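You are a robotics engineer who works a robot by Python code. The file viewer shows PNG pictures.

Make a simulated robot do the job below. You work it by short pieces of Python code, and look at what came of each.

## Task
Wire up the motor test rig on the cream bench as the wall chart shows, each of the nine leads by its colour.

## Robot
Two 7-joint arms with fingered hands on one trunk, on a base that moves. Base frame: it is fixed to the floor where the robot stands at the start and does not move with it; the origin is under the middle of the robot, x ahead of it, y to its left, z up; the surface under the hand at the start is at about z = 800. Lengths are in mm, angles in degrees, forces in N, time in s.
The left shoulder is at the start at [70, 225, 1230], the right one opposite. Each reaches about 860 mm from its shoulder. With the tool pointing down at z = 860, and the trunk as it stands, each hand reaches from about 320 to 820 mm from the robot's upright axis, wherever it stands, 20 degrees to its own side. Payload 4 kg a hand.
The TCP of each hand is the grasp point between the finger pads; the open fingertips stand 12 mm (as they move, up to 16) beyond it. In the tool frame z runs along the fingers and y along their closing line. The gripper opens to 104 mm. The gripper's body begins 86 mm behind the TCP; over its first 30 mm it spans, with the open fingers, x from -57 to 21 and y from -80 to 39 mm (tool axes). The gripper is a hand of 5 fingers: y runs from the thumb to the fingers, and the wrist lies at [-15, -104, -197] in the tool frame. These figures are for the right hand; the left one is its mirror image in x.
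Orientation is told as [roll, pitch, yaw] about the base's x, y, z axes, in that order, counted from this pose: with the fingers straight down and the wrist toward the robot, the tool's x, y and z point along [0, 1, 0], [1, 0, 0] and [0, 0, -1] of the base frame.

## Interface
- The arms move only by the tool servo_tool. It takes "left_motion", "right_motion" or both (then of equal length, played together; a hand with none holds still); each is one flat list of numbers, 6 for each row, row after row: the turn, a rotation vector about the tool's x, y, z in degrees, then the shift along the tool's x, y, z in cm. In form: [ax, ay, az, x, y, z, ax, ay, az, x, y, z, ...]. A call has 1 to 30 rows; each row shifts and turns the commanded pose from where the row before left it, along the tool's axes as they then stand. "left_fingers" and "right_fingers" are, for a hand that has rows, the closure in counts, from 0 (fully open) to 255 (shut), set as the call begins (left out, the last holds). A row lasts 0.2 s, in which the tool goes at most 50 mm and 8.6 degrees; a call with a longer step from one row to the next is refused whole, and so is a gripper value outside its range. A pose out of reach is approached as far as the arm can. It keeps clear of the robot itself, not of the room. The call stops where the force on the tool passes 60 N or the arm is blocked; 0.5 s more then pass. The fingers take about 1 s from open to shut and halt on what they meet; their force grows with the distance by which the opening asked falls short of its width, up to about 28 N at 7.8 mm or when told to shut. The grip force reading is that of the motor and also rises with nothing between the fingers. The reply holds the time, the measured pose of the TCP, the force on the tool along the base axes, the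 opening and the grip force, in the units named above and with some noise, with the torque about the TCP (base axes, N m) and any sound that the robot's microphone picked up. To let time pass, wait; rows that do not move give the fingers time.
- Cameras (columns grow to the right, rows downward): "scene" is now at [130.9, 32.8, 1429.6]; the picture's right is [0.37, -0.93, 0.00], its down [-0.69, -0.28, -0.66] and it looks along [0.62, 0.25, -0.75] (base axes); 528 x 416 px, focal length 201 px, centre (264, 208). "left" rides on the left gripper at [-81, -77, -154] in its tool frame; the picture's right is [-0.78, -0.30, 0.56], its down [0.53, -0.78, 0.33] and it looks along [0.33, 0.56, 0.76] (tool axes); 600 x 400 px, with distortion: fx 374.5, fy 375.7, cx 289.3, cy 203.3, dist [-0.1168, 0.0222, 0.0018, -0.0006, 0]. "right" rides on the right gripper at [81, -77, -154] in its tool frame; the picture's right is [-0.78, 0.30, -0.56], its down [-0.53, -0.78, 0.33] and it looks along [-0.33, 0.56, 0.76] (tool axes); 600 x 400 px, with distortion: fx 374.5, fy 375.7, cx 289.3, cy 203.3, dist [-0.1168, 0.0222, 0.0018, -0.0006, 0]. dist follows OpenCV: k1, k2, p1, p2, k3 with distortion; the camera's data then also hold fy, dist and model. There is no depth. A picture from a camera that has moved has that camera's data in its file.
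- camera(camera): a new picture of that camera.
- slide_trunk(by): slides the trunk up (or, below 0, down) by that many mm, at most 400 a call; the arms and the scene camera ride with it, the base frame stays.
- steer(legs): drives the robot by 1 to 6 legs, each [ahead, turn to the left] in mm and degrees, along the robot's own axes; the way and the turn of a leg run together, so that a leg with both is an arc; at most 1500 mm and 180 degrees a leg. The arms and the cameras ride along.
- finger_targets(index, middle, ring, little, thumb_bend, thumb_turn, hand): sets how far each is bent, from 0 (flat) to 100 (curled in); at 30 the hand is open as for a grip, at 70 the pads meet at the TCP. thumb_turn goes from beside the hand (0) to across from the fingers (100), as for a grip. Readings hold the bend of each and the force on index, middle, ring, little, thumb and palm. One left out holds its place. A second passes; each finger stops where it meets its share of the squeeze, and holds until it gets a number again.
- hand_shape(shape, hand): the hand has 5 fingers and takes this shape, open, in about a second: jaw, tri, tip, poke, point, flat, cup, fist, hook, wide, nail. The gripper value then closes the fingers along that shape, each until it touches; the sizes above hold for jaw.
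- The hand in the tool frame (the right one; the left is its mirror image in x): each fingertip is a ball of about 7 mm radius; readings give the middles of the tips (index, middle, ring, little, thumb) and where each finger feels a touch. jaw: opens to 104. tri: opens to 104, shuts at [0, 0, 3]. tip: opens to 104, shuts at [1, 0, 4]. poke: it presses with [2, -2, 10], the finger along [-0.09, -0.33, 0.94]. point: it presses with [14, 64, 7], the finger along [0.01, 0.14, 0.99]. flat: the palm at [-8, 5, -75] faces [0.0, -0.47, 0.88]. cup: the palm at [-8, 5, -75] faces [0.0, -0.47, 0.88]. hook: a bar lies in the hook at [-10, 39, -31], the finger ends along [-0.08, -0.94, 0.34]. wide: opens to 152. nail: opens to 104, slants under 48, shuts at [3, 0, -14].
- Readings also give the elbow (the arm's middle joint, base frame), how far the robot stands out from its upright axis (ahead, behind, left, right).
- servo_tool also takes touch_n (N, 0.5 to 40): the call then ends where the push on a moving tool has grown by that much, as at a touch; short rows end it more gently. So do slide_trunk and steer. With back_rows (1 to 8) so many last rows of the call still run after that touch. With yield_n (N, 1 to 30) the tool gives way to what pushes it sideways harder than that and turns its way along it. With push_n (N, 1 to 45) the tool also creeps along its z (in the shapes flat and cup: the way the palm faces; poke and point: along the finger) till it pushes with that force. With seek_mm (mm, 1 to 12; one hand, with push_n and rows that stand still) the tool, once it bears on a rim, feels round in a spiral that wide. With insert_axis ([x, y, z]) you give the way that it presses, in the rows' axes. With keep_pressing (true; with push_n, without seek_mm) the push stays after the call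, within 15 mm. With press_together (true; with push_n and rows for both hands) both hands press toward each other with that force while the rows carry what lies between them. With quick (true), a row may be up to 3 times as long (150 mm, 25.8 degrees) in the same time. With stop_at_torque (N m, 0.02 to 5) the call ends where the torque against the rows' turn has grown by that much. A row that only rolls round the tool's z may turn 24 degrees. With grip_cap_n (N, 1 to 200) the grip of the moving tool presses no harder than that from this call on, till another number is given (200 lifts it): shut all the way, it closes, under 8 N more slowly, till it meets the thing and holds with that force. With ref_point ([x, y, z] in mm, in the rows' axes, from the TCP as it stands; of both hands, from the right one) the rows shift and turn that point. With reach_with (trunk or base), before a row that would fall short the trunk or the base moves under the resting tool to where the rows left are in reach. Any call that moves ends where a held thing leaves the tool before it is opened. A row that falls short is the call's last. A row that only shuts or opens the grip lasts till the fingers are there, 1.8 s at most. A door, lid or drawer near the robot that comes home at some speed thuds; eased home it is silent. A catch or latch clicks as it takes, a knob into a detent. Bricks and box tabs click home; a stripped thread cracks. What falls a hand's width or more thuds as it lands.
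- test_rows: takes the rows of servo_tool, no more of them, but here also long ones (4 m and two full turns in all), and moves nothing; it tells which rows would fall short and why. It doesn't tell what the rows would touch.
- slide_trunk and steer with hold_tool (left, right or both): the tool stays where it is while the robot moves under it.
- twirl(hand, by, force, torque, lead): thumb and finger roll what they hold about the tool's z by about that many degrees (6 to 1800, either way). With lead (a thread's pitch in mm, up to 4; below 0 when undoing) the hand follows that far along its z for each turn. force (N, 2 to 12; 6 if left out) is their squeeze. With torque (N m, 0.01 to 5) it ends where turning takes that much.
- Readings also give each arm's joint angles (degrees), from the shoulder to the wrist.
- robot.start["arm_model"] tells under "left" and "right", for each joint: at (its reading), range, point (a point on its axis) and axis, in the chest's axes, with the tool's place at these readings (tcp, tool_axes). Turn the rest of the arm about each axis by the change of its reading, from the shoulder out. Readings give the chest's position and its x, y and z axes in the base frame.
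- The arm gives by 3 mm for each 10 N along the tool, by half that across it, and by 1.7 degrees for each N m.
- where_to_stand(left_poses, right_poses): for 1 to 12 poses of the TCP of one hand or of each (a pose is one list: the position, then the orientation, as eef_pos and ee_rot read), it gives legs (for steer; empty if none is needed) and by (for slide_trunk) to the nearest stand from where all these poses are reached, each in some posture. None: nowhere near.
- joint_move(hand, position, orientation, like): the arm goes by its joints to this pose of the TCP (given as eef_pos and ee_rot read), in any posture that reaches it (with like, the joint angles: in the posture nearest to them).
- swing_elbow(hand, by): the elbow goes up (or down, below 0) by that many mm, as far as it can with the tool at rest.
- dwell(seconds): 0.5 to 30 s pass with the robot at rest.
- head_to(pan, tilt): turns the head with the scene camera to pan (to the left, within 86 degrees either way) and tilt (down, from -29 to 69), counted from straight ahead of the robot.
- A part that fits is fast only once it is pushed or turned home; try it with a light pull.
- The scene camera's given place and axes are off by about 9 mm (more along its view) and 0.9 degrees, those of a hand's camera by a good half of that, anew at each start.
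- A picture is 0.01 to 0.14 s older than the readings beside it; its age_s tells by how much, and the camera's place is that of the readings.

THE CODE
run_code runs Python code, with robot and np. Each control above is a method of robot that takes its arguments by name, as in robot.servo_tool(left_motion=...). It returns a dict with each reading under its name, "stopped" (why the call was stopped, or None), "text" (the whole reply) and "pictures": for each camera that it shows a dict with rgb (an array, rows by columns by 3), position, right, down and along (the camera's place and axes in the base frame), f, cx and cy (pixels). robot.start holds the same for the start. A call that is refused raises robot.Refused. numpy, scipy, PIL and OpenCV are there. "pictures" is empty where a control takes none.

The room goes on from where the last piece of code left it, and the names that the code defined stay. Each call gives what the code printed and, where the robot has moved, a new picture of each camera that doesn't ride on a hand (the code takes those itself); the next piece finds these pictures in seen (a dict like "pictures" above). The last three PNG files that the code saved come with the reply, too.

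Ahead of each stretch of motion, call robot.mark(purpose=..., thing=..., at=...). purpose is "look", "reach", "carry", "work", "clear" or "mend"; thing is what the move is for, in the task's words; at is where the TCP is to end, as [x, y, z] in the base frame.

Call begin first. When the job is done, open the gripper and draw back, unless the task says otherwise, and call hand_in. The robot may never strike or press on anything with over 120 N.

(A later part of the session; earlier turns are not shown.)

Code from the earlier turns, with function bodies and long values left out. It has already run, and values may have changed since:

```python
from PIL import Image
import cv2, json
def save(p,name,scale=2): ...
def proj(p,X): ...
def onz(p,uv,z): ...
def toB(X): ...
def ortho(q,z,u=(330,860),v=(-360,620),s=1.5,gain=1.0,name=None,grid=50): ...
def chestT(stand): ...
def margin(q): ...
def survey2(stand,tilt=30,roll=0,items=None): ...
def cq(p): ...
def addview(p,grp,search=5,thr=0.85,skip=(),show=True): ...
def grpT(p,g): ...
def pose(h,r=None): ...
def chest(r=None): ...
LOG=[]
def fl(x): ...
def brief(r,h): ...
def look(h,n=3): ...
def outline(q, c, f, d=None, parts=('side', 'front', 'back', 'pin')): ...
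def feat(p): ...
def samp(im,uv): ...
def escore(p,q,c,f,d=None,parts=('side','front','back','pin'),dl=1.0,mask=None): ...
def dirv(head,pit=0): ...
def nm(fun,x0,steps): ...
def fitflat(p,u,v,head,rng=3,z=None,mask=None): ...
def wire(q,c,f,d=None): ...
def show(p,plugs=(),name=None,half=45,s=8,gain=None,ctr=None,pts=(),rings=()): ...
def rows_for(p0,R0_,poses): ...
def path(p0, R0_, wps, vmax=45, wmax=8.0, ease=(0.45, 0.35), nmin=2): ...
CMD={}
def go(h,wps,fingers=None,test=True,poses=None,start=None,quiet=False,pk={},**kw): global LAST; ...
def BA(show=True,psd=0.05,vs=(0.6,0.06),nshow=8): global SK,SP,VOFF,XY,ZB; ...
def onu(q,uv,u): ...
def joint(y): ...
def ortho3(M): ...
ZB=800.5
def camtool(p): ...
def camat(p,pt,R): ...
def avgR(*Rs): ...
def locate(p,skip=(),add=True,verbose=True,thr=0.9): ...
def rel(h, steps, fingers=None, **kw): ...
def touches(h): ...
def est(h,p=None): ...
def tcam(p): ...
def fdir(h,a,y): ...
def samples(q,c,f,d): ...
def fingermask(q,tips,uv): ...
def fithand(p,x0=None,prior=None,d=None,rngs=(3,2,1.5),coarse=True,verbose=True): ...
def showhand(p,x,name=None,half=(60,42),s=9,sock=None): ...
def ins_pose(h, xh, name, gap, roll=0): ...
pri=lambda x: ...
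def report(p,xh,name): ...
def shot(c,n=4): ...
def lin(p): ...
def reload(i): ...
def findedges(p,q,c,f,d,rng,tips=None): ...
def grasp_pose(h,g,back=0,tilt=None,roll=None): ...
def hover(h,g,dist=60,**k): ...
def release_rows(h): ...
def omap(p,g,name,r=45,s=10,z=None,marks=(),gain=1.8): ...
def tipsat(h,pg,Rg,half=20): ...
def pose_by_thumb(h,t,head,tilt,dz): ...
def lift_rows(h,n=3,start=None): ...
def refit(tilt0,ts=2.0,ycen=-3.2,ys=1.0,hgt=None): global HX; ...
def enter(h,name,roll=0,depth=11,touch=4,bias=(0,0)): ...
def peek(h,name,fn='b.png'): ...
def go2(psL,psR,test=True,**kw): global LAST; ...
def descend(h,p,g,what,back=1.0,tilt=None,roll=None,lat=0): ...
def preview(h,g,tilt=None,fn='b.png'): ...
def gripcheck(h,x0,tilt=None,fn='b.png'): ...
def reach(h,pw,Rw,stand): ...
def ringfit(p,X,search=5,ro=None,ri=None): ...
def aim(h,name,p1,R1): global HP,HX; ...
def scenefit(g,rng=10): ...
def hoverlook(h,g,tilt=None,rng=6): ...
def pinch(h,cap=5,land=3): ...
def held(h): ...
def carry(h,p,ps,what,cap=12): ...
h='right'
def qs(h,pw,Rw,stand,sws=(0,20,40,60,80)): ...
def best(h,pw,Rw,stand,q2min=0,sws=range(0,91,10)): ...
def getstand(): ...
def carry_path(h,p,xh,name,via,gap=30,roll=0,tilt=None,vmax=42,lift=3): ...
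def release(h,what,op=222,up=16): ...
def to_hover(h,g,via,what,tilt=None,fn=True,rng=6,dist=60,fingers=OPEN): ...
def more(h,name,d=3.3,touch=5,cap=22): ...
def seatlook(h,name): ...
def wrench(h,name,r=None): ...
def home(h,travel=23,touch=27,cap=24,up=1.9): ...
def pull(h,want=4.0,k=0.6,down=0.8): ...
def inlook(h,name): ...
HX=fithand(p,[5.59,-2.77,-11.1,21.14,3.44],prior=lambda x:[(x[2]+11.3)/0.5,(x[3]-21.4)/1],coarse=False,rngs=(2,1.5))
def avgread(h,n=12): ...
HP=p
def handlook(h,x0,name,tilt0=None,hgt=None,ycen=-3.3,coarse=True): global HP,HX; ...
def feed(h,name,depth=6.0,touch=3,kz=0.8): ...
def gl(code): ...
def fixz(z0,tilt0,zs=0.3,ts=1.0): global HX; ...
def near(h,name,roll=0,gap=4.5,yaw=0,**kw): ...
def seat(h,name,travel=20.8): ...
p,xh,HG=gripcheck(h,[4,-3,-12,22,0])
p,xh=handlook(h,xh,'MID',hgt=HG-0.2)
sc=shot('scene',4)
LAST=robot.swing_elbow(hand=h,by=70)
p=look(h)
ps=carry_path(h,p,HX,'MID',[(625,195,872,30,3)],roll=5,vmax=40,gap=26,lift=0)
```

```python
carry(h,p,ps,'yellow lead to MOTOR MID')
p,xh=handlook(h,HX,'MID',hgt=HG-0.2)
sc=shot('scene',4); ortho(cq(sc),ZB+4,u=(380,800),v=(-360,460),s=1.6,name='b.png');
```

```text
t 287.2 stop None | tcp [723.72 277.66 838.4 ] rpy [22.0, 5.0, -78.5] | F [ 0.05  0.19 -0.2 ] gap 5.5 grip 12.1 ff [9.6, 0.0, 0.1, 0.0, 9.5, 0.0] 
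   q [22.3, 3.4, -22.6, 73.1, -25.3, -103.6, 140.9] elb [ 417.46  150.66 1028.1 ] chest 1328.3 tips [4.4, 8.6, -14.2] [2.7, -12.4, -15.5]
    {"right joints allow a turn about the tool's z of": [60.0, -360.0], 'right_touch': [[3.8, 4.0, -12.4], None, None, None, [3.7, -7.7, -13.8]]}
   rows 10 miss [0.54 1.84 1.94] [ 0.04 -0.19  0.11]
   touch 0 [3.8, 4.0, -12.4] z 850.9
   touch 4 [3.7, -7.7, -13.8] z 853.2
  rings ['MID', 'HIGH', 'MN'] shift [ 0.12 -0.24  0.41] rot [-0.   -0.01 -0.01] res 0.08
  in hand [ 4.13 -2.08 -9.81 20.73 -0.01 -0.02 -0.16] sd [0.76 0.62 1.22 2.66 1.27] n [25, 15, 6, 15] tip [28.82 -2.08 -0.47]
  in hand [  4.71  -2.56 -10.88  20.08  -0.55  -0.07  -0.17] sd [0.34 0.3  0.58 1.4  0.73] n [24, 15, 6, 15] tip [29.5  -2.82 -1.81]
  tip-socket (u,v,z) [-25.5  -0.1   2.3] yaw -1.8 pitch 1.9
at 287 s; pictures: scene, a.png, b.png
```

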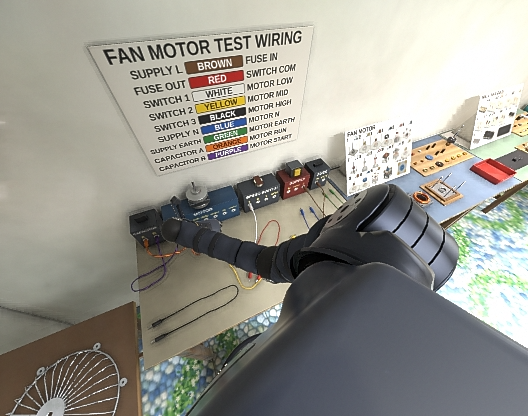

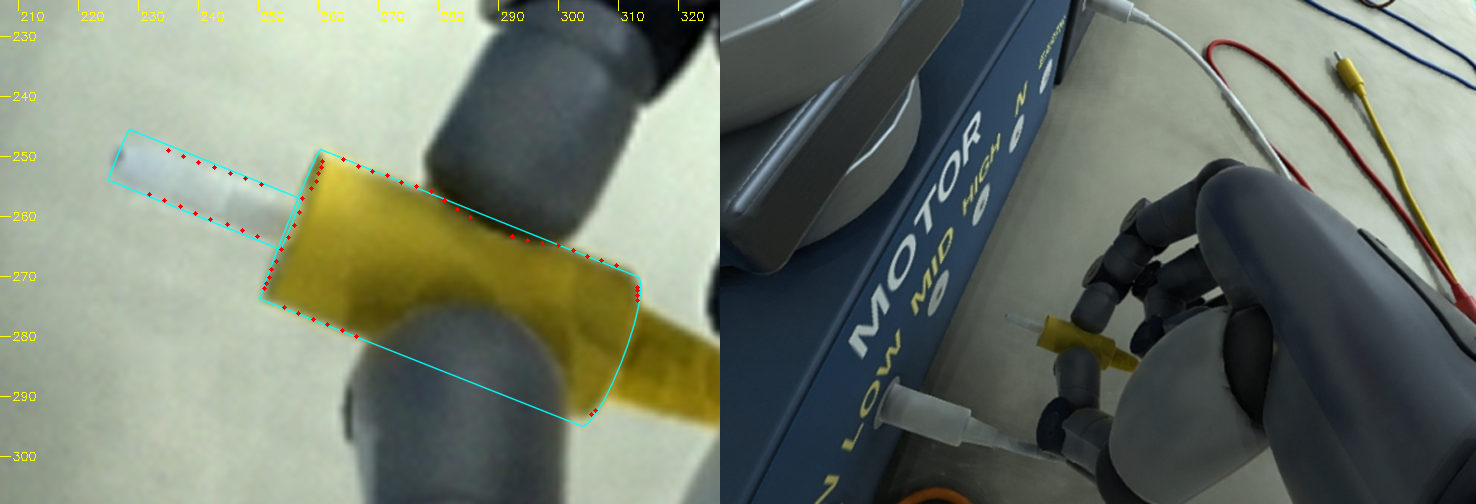

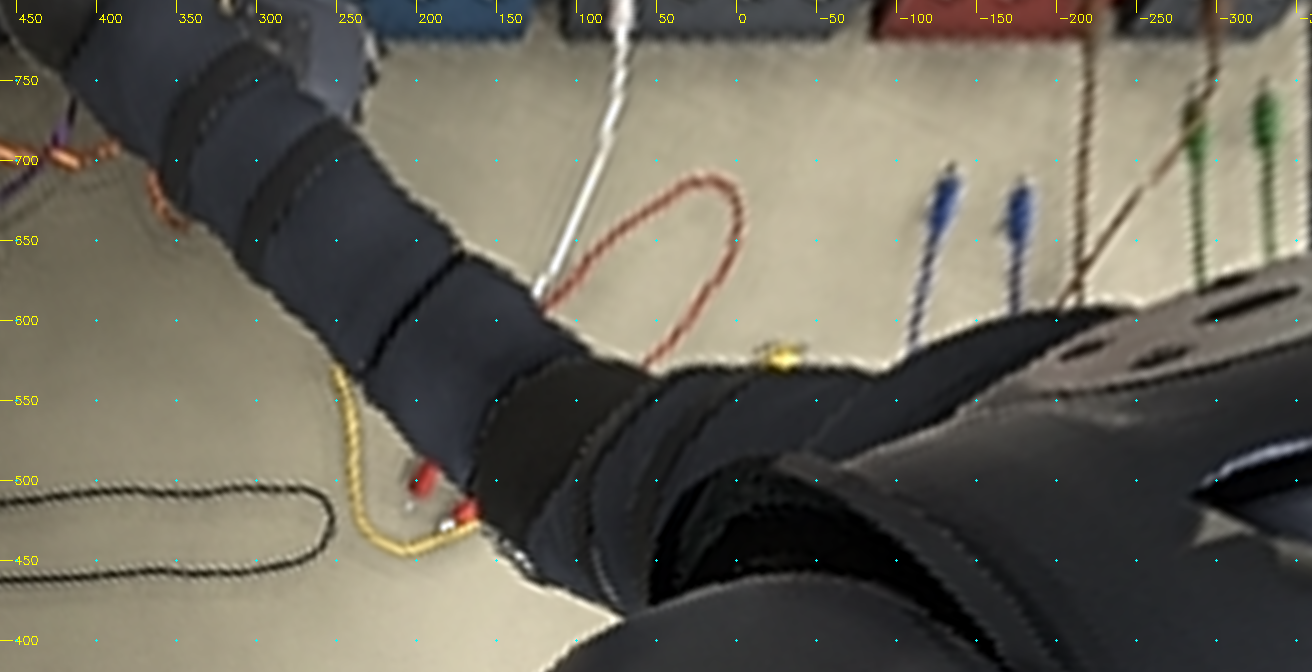

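```python
fixz(-11.8,21.4,0.25,0.6)
robot.mark(purpose='work',thing='yellow lead into MOTOR MID',at=fl(ins_pose(h,HX,'MID',-13.6,5)[0]))
d=near(h,'MID',roll=5)
```

```text
in hand [  5.    -2.91 -11.66  21.12  -0.15  -0.09  -0.2 ] sd [0.14 0.14 0.24 0.58 0.5 ] n [24, 15, 7, 15] tip [29.62 -2.98 -2.15]
t 288.3 stop None | tcp [743.58 275.52 833.1 ] rpy [20.7, 5.0, -76.5] | F [-0.39  0.51 -0.6 ] gap 5.5 grip 11.8 ff [9.7, 0.0, 0.0, 0.0, 9.4, 0.0] 
   q [25.3, 4.7, -23.0, 68.8, -22.5, -100.8, 139.0] elb [ 437.86  147.36 1037.6 ] chest 1327.9 tips [4.4, 8.6, -14.2] [2.7, -12.4, -15.5]
    {"right joints allow a turn about the tool's z of": [70.0, -360.0], 'right_touch': [[3.5, 4.0, -11.8], None, None, None, [4.0, -7.8, -13.3]]}
  readings-commanded [-0.79 -0.28 -2.7 ] ring (array([2.33, 0.16]), np.float64(0.84)) shift [ 0.88  0.3  -0.03]
  in hand [  4.84  -2.84 -11.52  20.73  -0.39  -0.09  -0.24] sd [0.14 0.15 0.27 0.66 0.51] n [23, 15, 7, 14] tip [29.53 -3.02 -2.17]
  tip-socket (u,v,z) [-4.14  0.19 -1.76] yaw 0.2 pitch 0.2
at 288 s; pictures: scene, b.png
```

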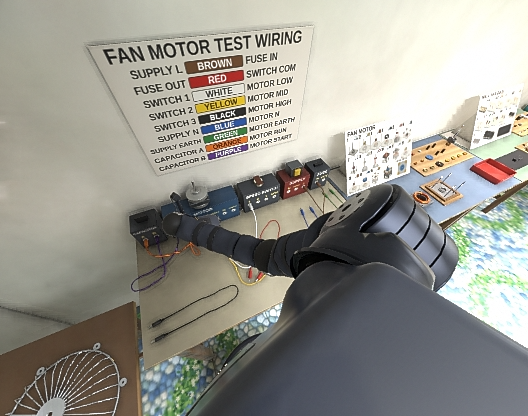

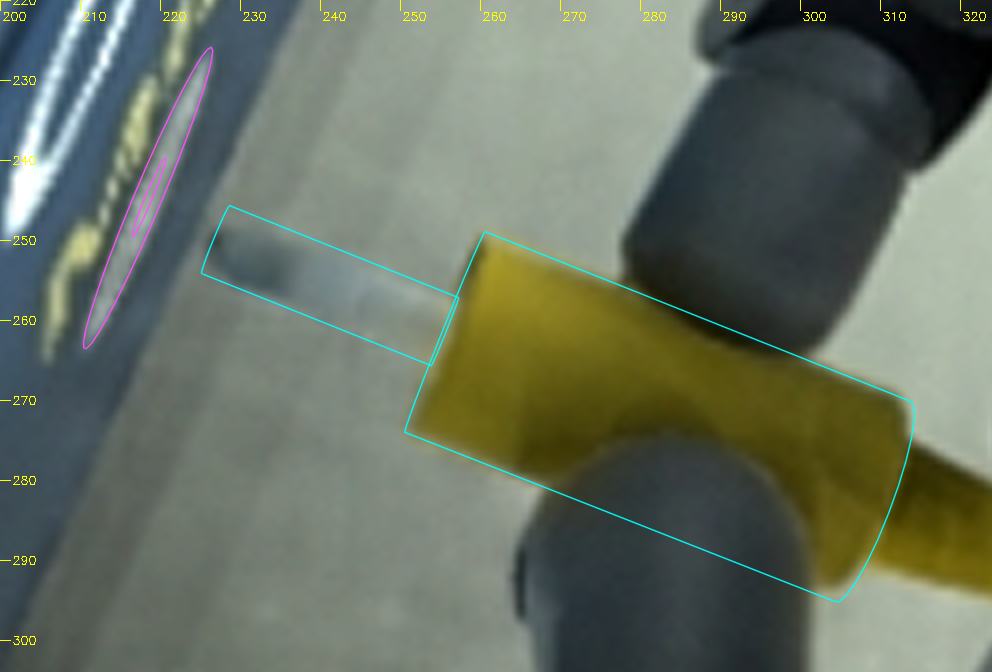

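```python
for i in range(4):
    q_=robot.camera(camera=h)['pictures'][h]; print(toB(camtool(dict(q_,cam=h))[0]),q_.get('age_s'))
print(toB(pose(h)[0]),toB(CMD[h][0]),toB(HP['est'][0]))
```

```text
[742.99 275.91 834.26] 0.026
[742.99 275.91 834.26] 0.026
[742.99 275.91 834.26] 0.026
[742.99 275.91 834.26] 0.026
[743.58 275.52 833.1 ] [744.12 275.97 836.3 ] [744.52 276.1  834.66]
at 288 s; pictures: none, as the robot has not moved
```

```python
dd,slip=feed(h,'MID',touch=2.8,kz=1.25)
```

```text
tip-socket (u,v,z) [-4.14  0.19 -1.76] yaw 0.2 pitch 0.2
t 290.6 stop stopped in row 7 (right hand): the force on the tool changed by as much as was asked; the commanded pose now lies on the row's line, as far along as the tool got | tcp [751.95 275.24 837.3 ] rpy [20.8, 5.0, -76.5] | F [-0.46  0.22  0.3 ] gap 3.8 grip 11.9 ff [10.4, 0.1, 0.0, 0.0, 10.6, 0.0] 
   q [26.5, 4.6, -22.7, 67.4, -22.4, -100.2, 138.5] elb [ 439.76  153.9  1042.1 ] chest 1327.9 tips [4.1, 7.1, -12.6] [2.7, -12.4, -15.5]
    {"right joints allow a turn about the tool's z of": [80.0, -360.0], 'stopped in row 7 (right hand)': "the force on the tool changed by as much as was asked; the commanded pose now lies on the row's line, as far along as the tool got", 'right_touch': [[2.9, 3.2, -12.3], None, None, None, [3.7, -7.4, -12.3]]}
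   rows 7 miss [-1.77 -0.23  2.04] [ 0.02 -0.1  -0.01]
   touch 0 [2.9, 3.2, -12.3] z 849.5
   touch 4 [3.7, -7.4, -12.3] z 850.7
  F [-0.46  0.22  0.3 ] T about TCP [ 0.03 -0.03  0.03] about the pin [ 0.04 -0.01  0.02] tcp-socket [-23.54  -2.52 -11.89]
  in hand [  4.6   -3.09 -11.06  19.88  -0.27  -0.08  -0.29] sd [0.23 0.23 0.45 0.9  0.57] n [22, 15, 6, 13] tip [29.43 -3.21 -2.08]
  tip-socket (u,v,z) [ 2.87 -0.44  0.73] yaw 0.1 pitch 1.0
  slip in hand 0.1
at 291 s; pictures: scene, b.png
```

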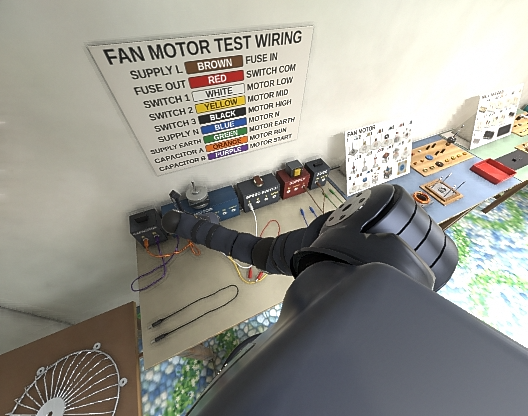

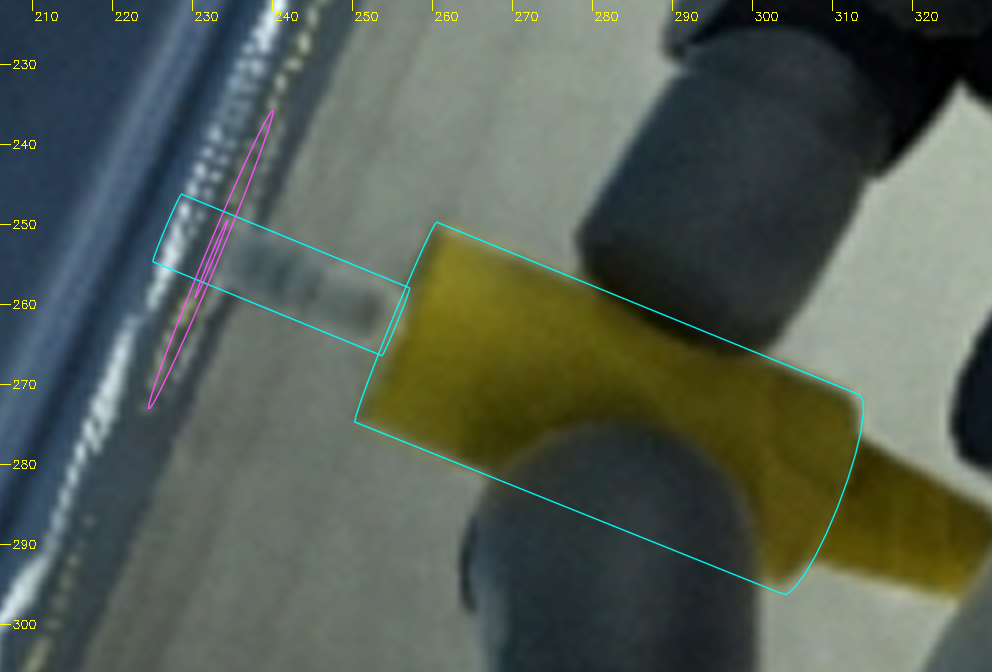

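```python
ok=seat(h,'MID',21.3); print(ok)
sc=shot('scene',6); im=sc['rgb'][165:245,140:240]; Image.fromarray(cv2.resize(im,None,fx=10,fy=10,interpolation=cv2.INTER_CUBIC)).save('c.png'); SC_MID=sc; P_MID=LOG[-1]; print(toB(cq(P_MID)['position']),proj(cq(sc),cq(P_MID)['position']))
```

```text
grip 24.4
   touch 0 [2.1, 3.5, -11.2] z 848.6
   touch 4 [5.3, -7.7, -11.8] z 851.2
  F [-3.74  0.7   0.2 ] T about TCP [-0.03 -0.04  0.07] about the pin [-0.02  0.01  0.04] tcp-socket [-23.52  -1.6  -11.49]
t 293.9 stop None | tcp [766.55 277.77 839.3 ] rpy [20.6, 5.1, -76.4] | F [-19.01   2.24   0.2 ] gap 3.4 grip 24.1 ff [22.2, 0.1, 0.0, 0.0, 24.0, 0.0] 
   q [29.5, 4.4, -21.9, 62.7, -21.9, -98.3, 137.8] elb [ 458.36  160.19 1050.2 ] chest 1327.1 tips [4.2, 8.1, -13.9] [-0.5, -12.1, -15.7]
    {"right joints allow a turn about the tool's z of": [70.0, -360.0], 'heard': 'snap', 'right_touch': [[1.2, 3.7, -9.6], None, None, None, [0.2, -6.6, -10.5]]}
   rows 10 miss [-6.71  1.61 -0.3 ] [ 0.05  0.22 -0.08]
   touch 0 [1.2, 3.7, -9.6] z 848.3
   touch 4 [0.2, -6.6, -10.5] z 849.7
  F [-19.01   2.24   0.2 ] T about TCP [-0.02 -0.15 -0.04] about the pin [ 0.01  0.04 -0.07] tcp-socket [-8.93  0.01 -9.89]
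t 295.1 stop None | tcp [765.3  276.02 838.9 ] rpy [20.9, 5.0, -76.3] | F [5.92 3.19 0.7 ] gap 3.2 grip 23.4 ff [21.3, 0.1, 0.0, 0.0, 23.8, 0.1] 
   q [28.2, 4.5, -21.9, 64.9, -22.4, -99.0, 137.9] elb [ 449.69  155.4  1046.4 ] chest 1326.3 tips [4.2, 8.1, -13.9] [1.0, -12.3, -14.6]
    {"right joints allow a turn about the tool's z of": [90.0, -360.0], 'left_mean force': [-0.24, 0.09, -0.08], 'right_mean force': [4.22, 3.6, 0.58], 'right_touch': [[2.2, 4.0, -8.5], None, None, None, [1.8, -8.9, -10.8]]}
   rows 6 miss [13.25 -1.76  0.4 ] [-0.03 -0.31  0.07]
  pull 4.9 N
True
[ 780.79  332.27 1011.06] [179.57 195.81]
at 295 s; pictures: scene, b.png, a.png, c.png
```

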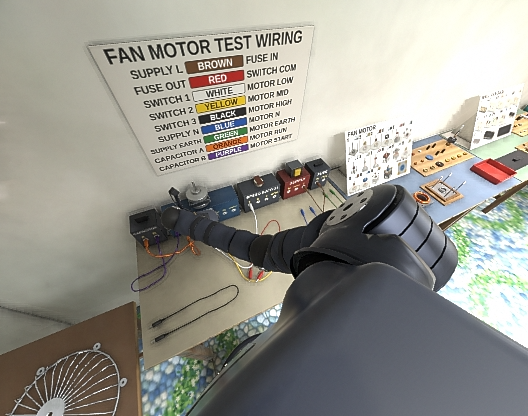

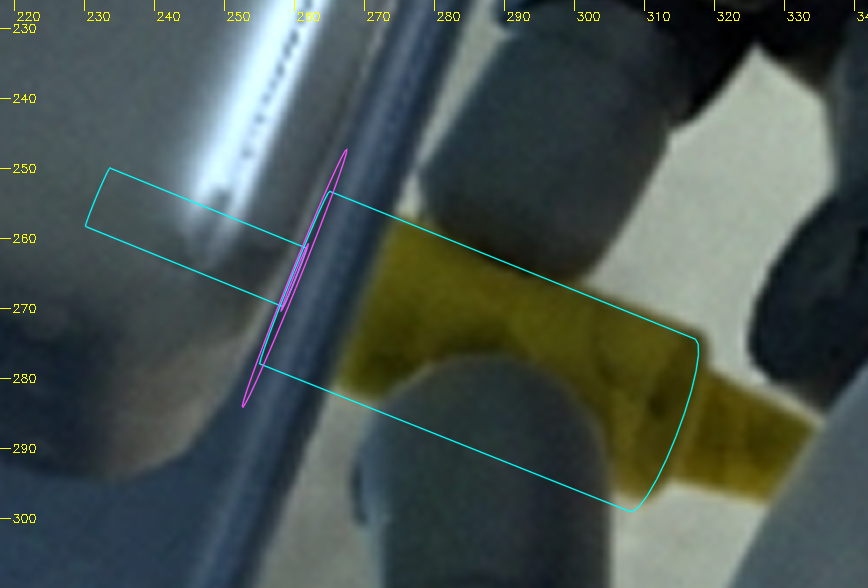

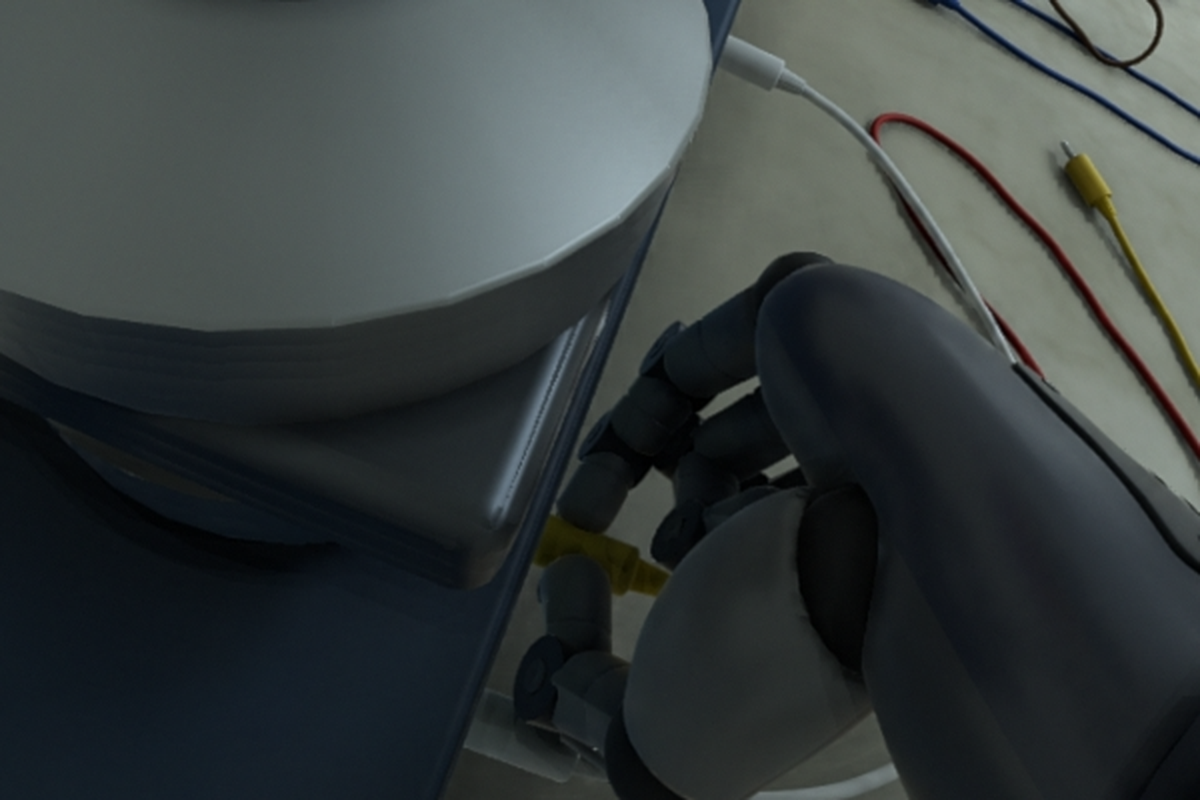

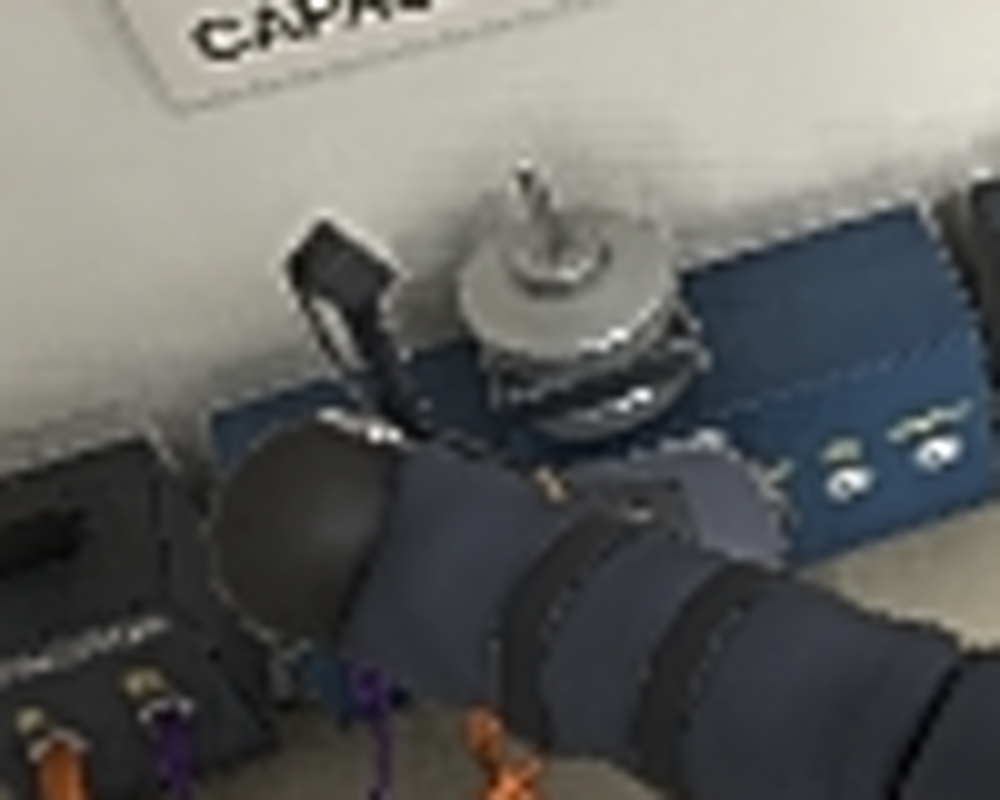

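```python
release(h,'yellow lead at MOTOR MID')
p=look(h); locate(p)
a=toB(onz(cq(P_MID),(1072/2,157/2),ZB+6)); b=toB(onz(cq(P_MID),(1101/2,202/2),ZB+6)); print(a,b)
g=(*((a+b)/2)[:2],np.degrees(np.arctan2(*(a-b)[1::-1]))); x,s_=fitflat(p,*g,rng=5); print(g,x,s_); g=tuple(x)
omap(p,g,'a.png',r=110,s=4,z=ZB+3,marks=tipsat(h,*grasp_pose(h,g,2.0)),gain=1.6)
stand=getstand(); qs(h,*grasp_pose(h,g),stand); qs(h,*hover(h,g),stand)
```

```text
t 296.5 stop None | tcp [759.95 275.15 853.5 ] rpy [20.8, 5.0, -76.5] | F [-0.63  0.36 -0.5 ] gap 14.7 grip 0.0 ff [0.1, 0.0, 0.0, 0.0, 0.1, 0.0] 
   q [27.5, 4.8, -21.7, 68.9, -22.6, -102.1, 136.5] elb [ 447.64  152.91 1043.5 ] chest 1326.8 tips [2.9, 14.9, -12.6] [1.6, -14.5, -15.4]
    {"right joints allow a turn about the tool's z of": [80.0, -360.0]}
   rows 4 miss [-3.33 -0.86 -1.4 ] [-0.02  0.1  -0.19]
[576.3  -31.96 806.32] [560.2   -6.91 806.32]
(np.float64(568.2452818946838), np.float64(-19.43220401618886), np.float64(-57.27022994511652)) [569.72 -16.37 -55.85] 3.272083830618155
   sw 0 [  -1.   -1.   23.   91.  -37. -110.  149.] elbow [  80. -230. -330.] margin 5
   sw 20 [  -5.   13.    9.   91.  -18. -117.  163.] elbow [  61. -301. -322.] margin -2
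   sw 40 [  -6.   26.   -6.   91.    3. -119.  180.] elbow [  61. -370. -297.] margin -8
   sw 60 [  -2.   40.  -22.   91.   24. -115. -164.] elbow [  81. -431. -259.] margin 0
   sw 80 [   9.   51.  -45.   91.   43. -107. -151.] elbow [ 119. -474. -212.] margin 8
   sw 0 [  -3.   -1.   19.  103.  -39. -120.  145.] elbow [  71. -225. -331.] margin -5
   sw 20 [  -7.   14.    7.  103.  -18. -128.  162.] elbow [  53. -305. -320.] margin -13
   sw 40 [  -7.   29.   -6.  103.    7. -130. -177.] elbow [  56. -382. -290.] margin -15
   sw 60 [  -2.   44.  -22.  103.   31. -124. -158.] elbow [  80. -447. -245.] margin -9
   sw 80 [  11.   56.  -46.  103.   50. -114. -144.] elbow [ 122. -491. -189.] margin 1
at 297 s; pictures: scene, a.png
```

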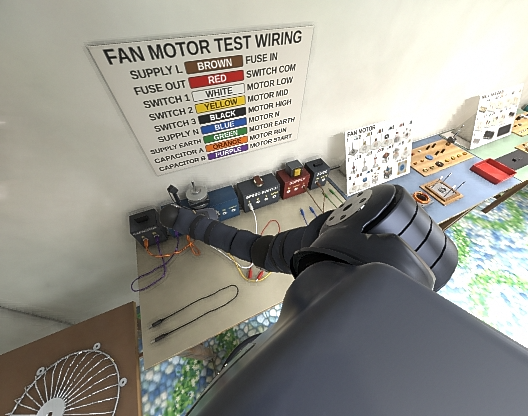

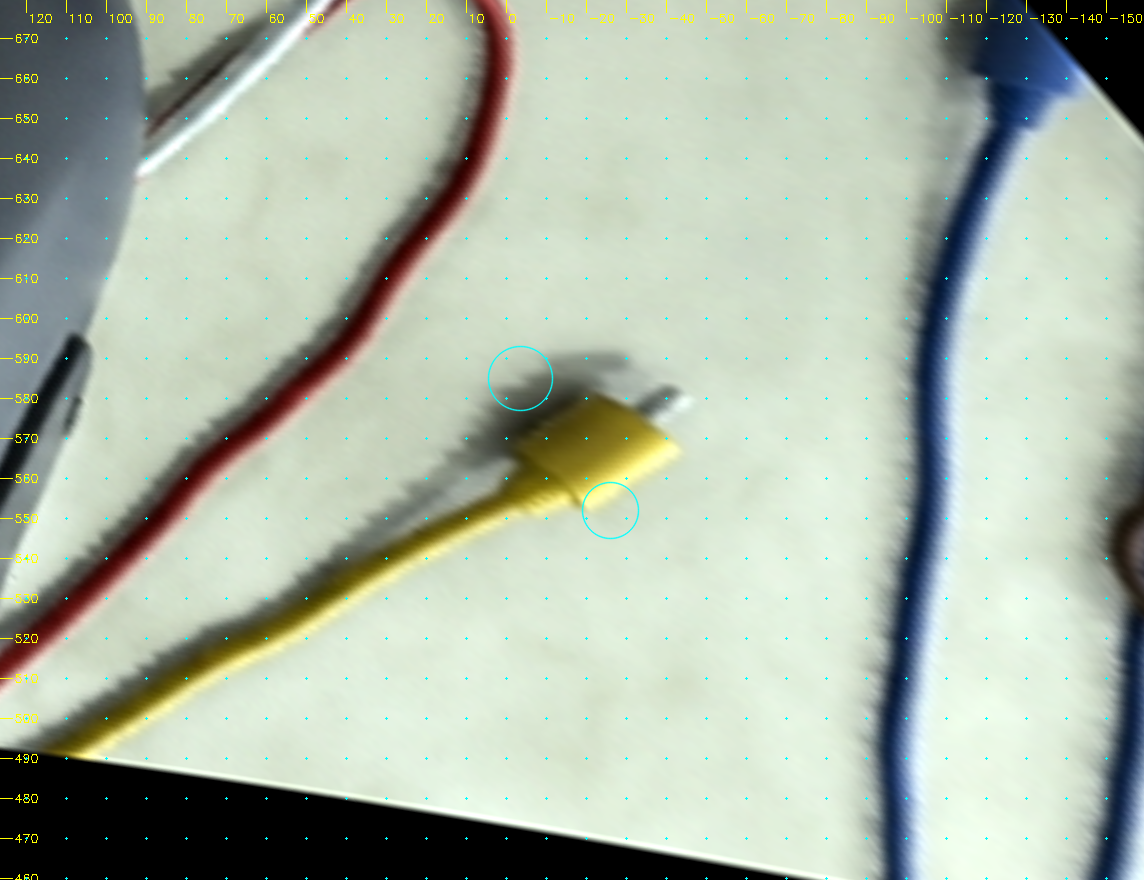

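```python
X=np.array([4.5,-3.3,-12,22,0.])
TT={'y1':grasp_pose(h,g),'y1h':hover(h,g,45),'k1':grasp_pose(h,(479,517,92)),'k2':grasp_pose(h,(435,516,92)),
   'r2':grasp_pose(h,(480,170,115)),'b1':grasp_pose(h,(672,-133,-12)),'b2':grasp_pose(h,(667,-177,-3)),'g1':grasp_pose(h,(720,-287,2)),'g2':grasp_pose(h,(722,-332,2))}
for n_ in ('HIGH','ME','S2','SN','FOUT'): TT[n_]=ins_pose(h,X,n_,-25,5)
for zc in (1327,1370,1400,1430):
    print(zc,{k:best(h,*v,(*stand[:3],zc),q2min=0,sws=range(0,41,5)) for k,v in TT.items()})
```

```text
1327 {'y1': (3, 5, 91, -112), 'y1h': (-5, 5, 100, -120), 'k1': (33, 40, 87, -73), 'k2': (31, 40, 89, -79), 'r2': (27, 40, 114, -47), 'b1': (38, 25, 87, -76), 'b2': (45, 40, 86, -67), 'g1': (56, 40, 62, -50), 'g2': (49, 40, 51, -44), 'HIGH': (22, 5, 69, -93), 'ME': (25, 5, 78, -90), 'S2': (31, 10, 84, -84), 'SN': (42, 20, 80, -73), 'FOUT': (49, 40, 51, -53)}
1370 {'y1': (10, 5, 82, -105), 'y1h': (1, 5, 92, -114), 'k1': (30, 40, 77, -67), 'k2': (29, 40, 79, -72), 'r2': (29, 40, 105, -42), 'b1': (43, 35, 77, -72), 'b2': (44, 40, 77, -61), 'g1': (48, 40, 50, -42), 'g2': (34, 40, 36, -33), 'HIGH': (26, 15, 59, -89), 'ME': (30, 10, 69, -85), 'S2': (36, 15, 75, -78), 'SN': (48, 30, 71, -67), 'FOUT': (37, 40, 39, -44)}
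1400 {'y1': (14, 0, 74, -99), 'y1h': (6, 5, 86, -109), 'k1': (28, 40, 70, -62), 'k2': (27, 40, 72, -67), 'r2': (29, 40, 98, -39), 'b1': (43, 35, 70, -68), 'b2': (44, 40, 70, -56), 'g1': (36, 40, 38, -34), 'g2': None, 'HIGH': (28, 20, 51, -84), 'ME': (33, 20, 62, -82), 'S2': (39, 25, 69, -76), 'SN': (52, 40, 64, -63), 'FOUT': (22, 40, 24, -34)}
1430 {'y1': (11, 0, 66, -94), 'y1h': (11, 5, 79, -104), 'k1': (25, 40, 61, -57), 'k2': (24, 40, 64, -62), 'r2': (29, 40, 90, -36), 'b1': (41, 30, 61, -61), 'b2': (44, 40, 61, -51), 'g1': (14, 40, 16, -22), 'g2': None, 'HIGH': (26, 15, 41, -77), 'ME': (33, 20, 54, -76), 'S2': (41, 30, 61, -71), 'SN': (52, 40, 56, -58), 'FOUT': None}
at 297 s; pictures: none, as the robot has not moved
```

```python
robot.mark(purpose='reach',thing='yellow lead, second plug',at=fl(grasp_pose(h,g)[0]))
LAST=robot.slide_trunk(by=58); brief(LAST,h)
p,g2=to_hover(h,g,[(705,235,900,-2,3),(625,90,865,-25)],'yellow lead, second plug',rng=5,dist=42)
if p is not None: g=g2; save(p,'b.png',2)
```

```text
t 297.8 stop None | tcp [758.82 276.87 911.6 ] rpy [20.8, 5.1, -76.5] | F [ 0.39 -0.09 -0.6 ] gap 13.5 grip 0.0 ff [0.0, 0.0, 0.1, 0.0, 0.1, 0.0] 
   q [27.7, 4.9, -22.1, 68.8, -22.3, -102.1, 136.8] elb [ 448.79  151.71 1100.3 ] chest 1383.9 tips [3.1, 13.8, -13.1] [1.6, -14.5, -15.4]
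t 300.3 stop None | tcp [562.72  -6.5  836.4 ] rpy [22.1, 0.1, -132.1] | F [-0.87 -0.2  -0.1 ] gap 23.0 grip 0.0 ff [0.0, 0.1, 0.0, 0.0, 0.1, 0.1] 
   q [-5.1, 9.8, 8.9, 88.5, -20.6, -114.4, 164.1] elb [ 300.3    39.65 1062.3 ] chest 1383.7 tips [1.9, 19.7, -12.6] [2.2, -20.1, -15.0]
    {"right joints allow a turn about the tool's z of": [50.0, -220.0]}
   rows 11 miss [ 0.68 -0.39  1.89] [ 0.01 -0.14  0.11]
  plug [568.54 -18.33 -56.36] 3.82
at 300 s; pictures: scene, a.png, b.png
```

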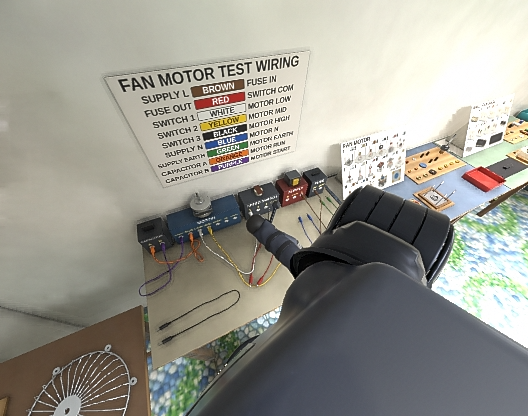

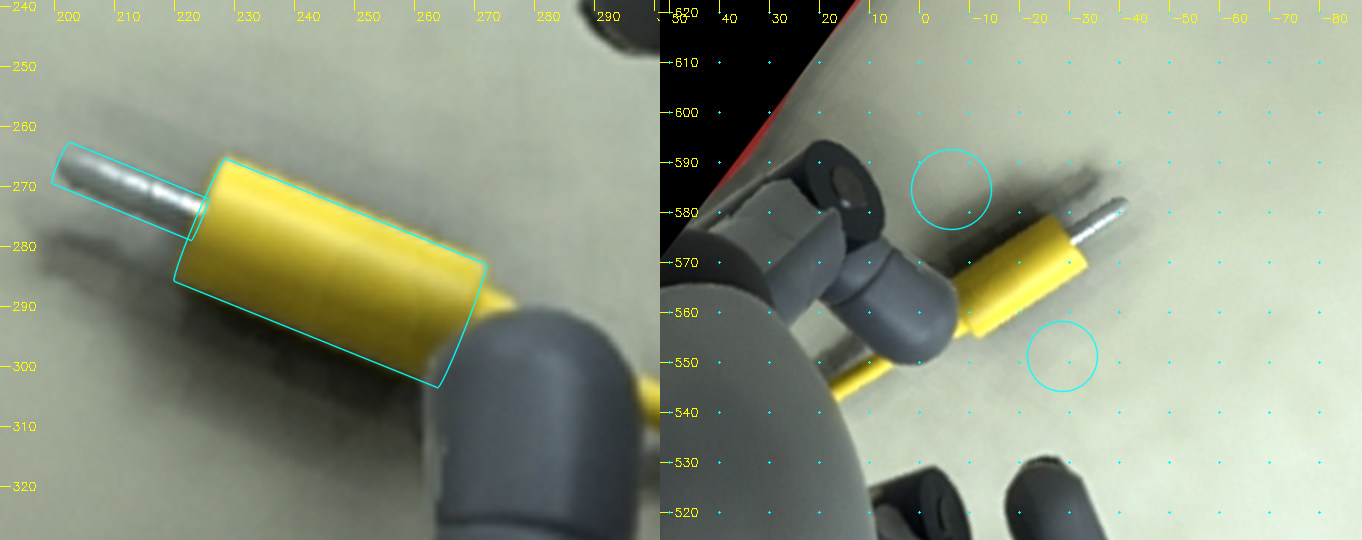

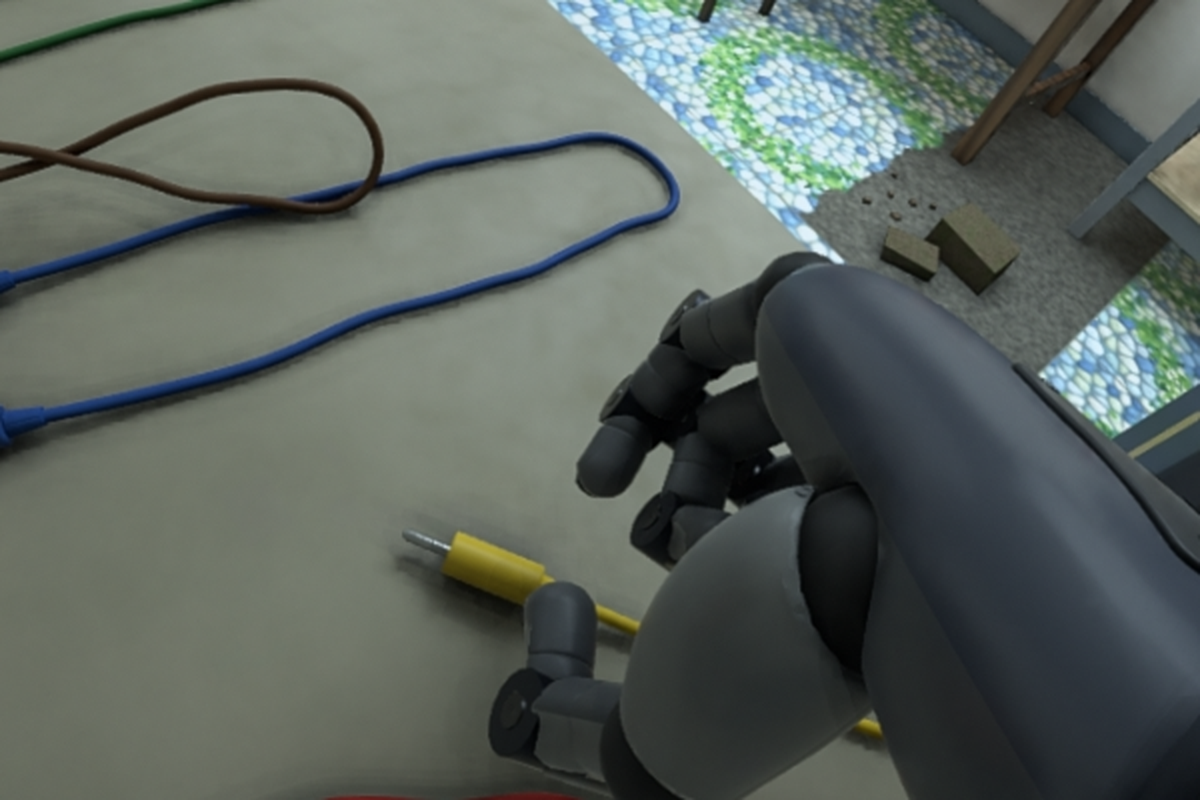

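```python
pg,Rg=descend(h,p,g,'yellow lead, second plug',back=2.0)
p,xh=preview(h,g)
```

```text
t 301.4 stop None | tcp [570.34 -20.9  798.  ] rpy [22.3, 0.2, -132.6] | F [-0.02 -0.1  -0.6 ] gap 23.0 grip 0.1 ff [0.0, 0.0, 0.0, 0.2, 0.0, 0.0] 
   q [-2.9, 10.7, 9.1, 78.5, -19.2, -107.1, 166.6] elb [ 318.74   38.88 1059.2 ] chest 1383.7 tips [1.9, 19.7, -12.6] [2.2, -20.1, -15.0]
    {"right joints allow a turn about the tool's z of": [150.0, -230.0]}
   rows 4 miss [ 1.78 -1.47  0.93] [-0.06 -0.36  0.13]
  in hand [ 1.6  -0.43 -7.99 22.11 -0.12  0.04 -0.28] sd [0.15 0.14 0.26 0.87 0.48] n [40, 15, 8, 15] tip [26.06 -0.49  1.95]
  plug from pinch centre: along 1.4, side(+index) 0.2, tips above touch 2.8
at 301 s; pictures: scene, b.png
```

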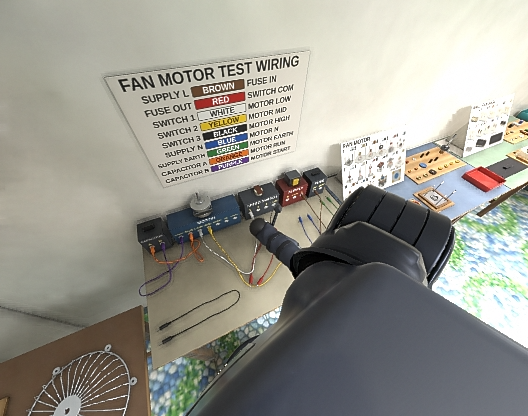

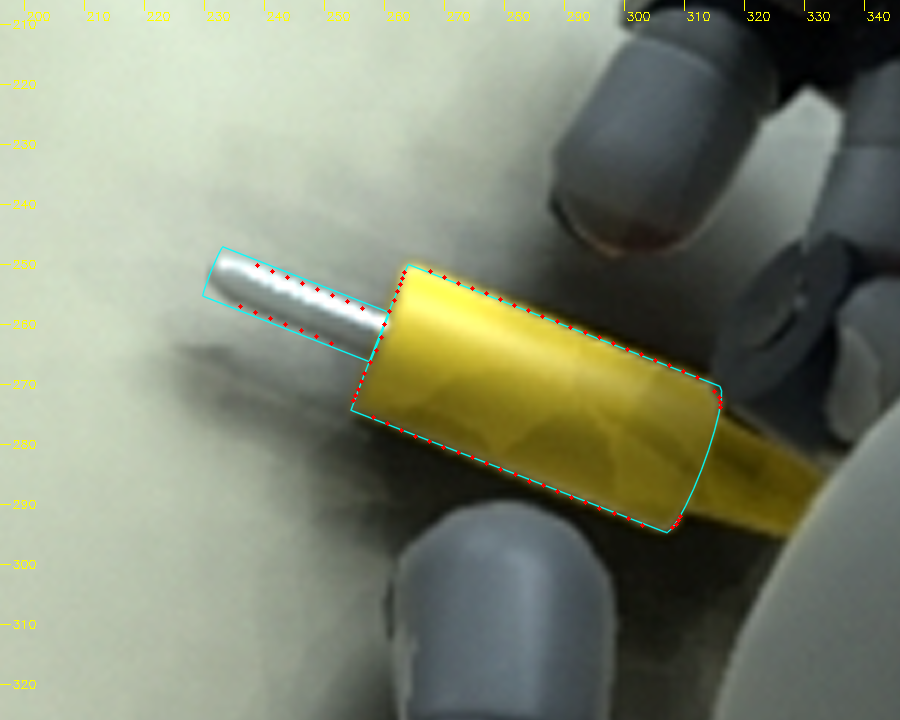

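```python
pinch(h); p,xh,HG=gripcheck(h,[4,-3,-12,22,0]); print(held(h))
ps=carry_path(h,p,xh,'S2',[(625,8,840,-28,2)],roll=5,vmax=36,gap=26)
```

```text
landed z 795.3 F -0.2
t 304.2 stop None | tcp [569.95 -20.81 793.4 ] rpy [22.3, 0.2, -132.6] | F [-0.37  0.19  2.1 ] gap 6.8 grip 5.0 ff [5.2, 0.0, 0.0, 0.1, 5.6, 0.0] 
   q [-2.7, 10.6, 9.1, 77.5, -19.3, -106.4, 166.9] elb [ 316.36   39.25 1062.6 ] chest 1383.7 tips [4.4, 8.9, -13.8] [1.8, -12.5, -14.8]
    {"right joints allow a turn about the tool's z of": [150.0, -230.0], 'right_touch': [[3.5, 4.9, -13.2], None, None, None, [3.4, -8.7, -13.7]]}
   touch 0 [3.5, 4.9, -13.2] z 806.9
   touch 4 [3.4, -8.7, -13.7] z 807.4
  in hand [  3.66  -2.5  -12.32  21.68  -0.55   0.01  -0.32] sd [0.56 0.48 0.92 1.93 0.96] n [25, 15, 8, 15] tip [28.19 -2.75 -2.56]
  axis over bench 5.6 height over TCP if on bench 13.2
True
13 every row is in reach
at 304 s; pictures: scene, b.png
```

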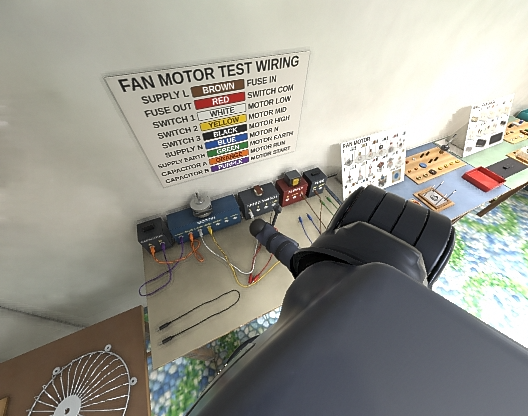

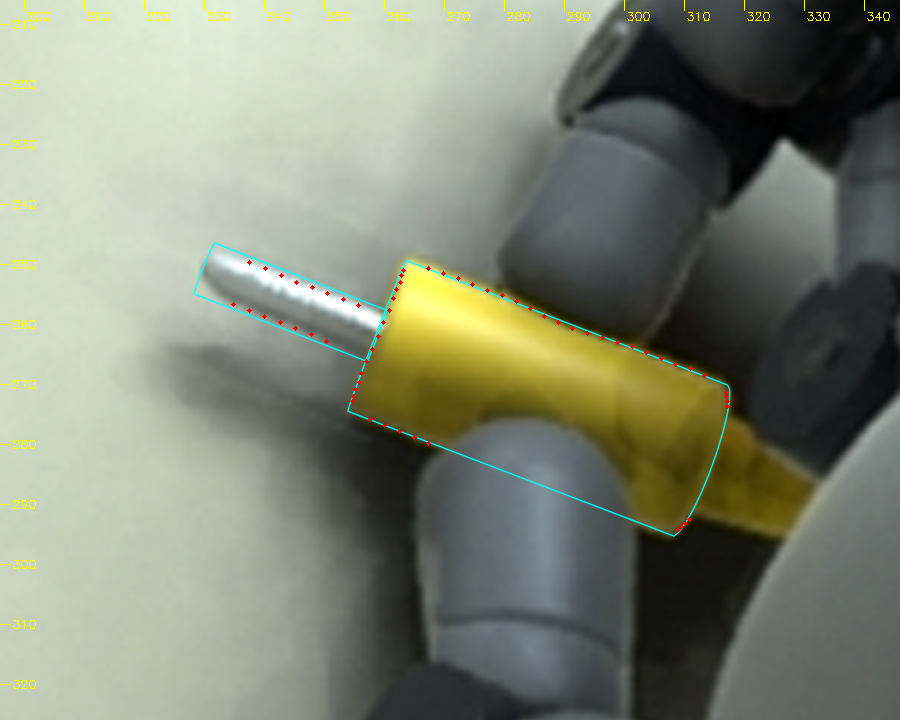

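```python
carry(h,p,ps,'yellow lead to SWITCH 2')
p,xh=handlook(h,xh,'S2',hgt=HG-0.3)
sc=shot('scene',4); ortho(cq(sc),ZB+4,u=(380,800),v=(-260,560),s=1.6,name='b.png');
```

```text
t 307.3 stop None | tcp [724.39  42.79 833.5 ] rpy [21.8, 5.1, -77.0] | F [0.33 0.95 0.1 ] gap 4.0 grip 11.8 ff [11.1, 0.0, 0.0, 0.1, 10.5, 0.1] 
   q [1.4, 22.2, -5.0, 82.5, -15.5, -83.3, 130.7] elb [ 364.81   -1.11 1081.4 ] chest 1383.4 tips [4.2, 8.2, -13.2] [2.1, -13.0, -14.8]
    {"right joints allow a turn about the tool's z of": [170.0, -120.0], 'right_touch': [[3.3, 2.3, -12.6], None, None, None, [2.7, -7.8, -12.9]]}
   rows 13 miss [ 0.1   0.69 -2.72] [ 0.06  0.17 -0.06]
   touch 0 [3.3, 2.3, -12.6] z 846.2
   touch 4 [2.7, -7.8, -12.9] z 847.1
  rings ['S2', 'S3', 'COM'] shift [ 0.53 -0.83  0.16] rot [ 0.  0. -0.] res 0.2
  in hand [  2.94  -2.66 -10.65  21.03  -1.53  -0.04  -0.34] sd [0.66 0.55 1.08 2.28 1.08] n [23, 15, 8, 16] tip [27.57 -3.36 -1.17]
  in hand [  3.51  -3.12 -11.65  19.89  -2.17  -0.07  -0.31] sd [0.33 0.29 0.56 1.25 0.67] n [20, 15, 8, 15] tip [28.32 -4.12 -2.67]
  tip-socket (u,v,z) [-25.28   0.78  -1.52] yaw 1.4 pitch 2.1
at 308 s; pictures: scene, a.png, b.png
```

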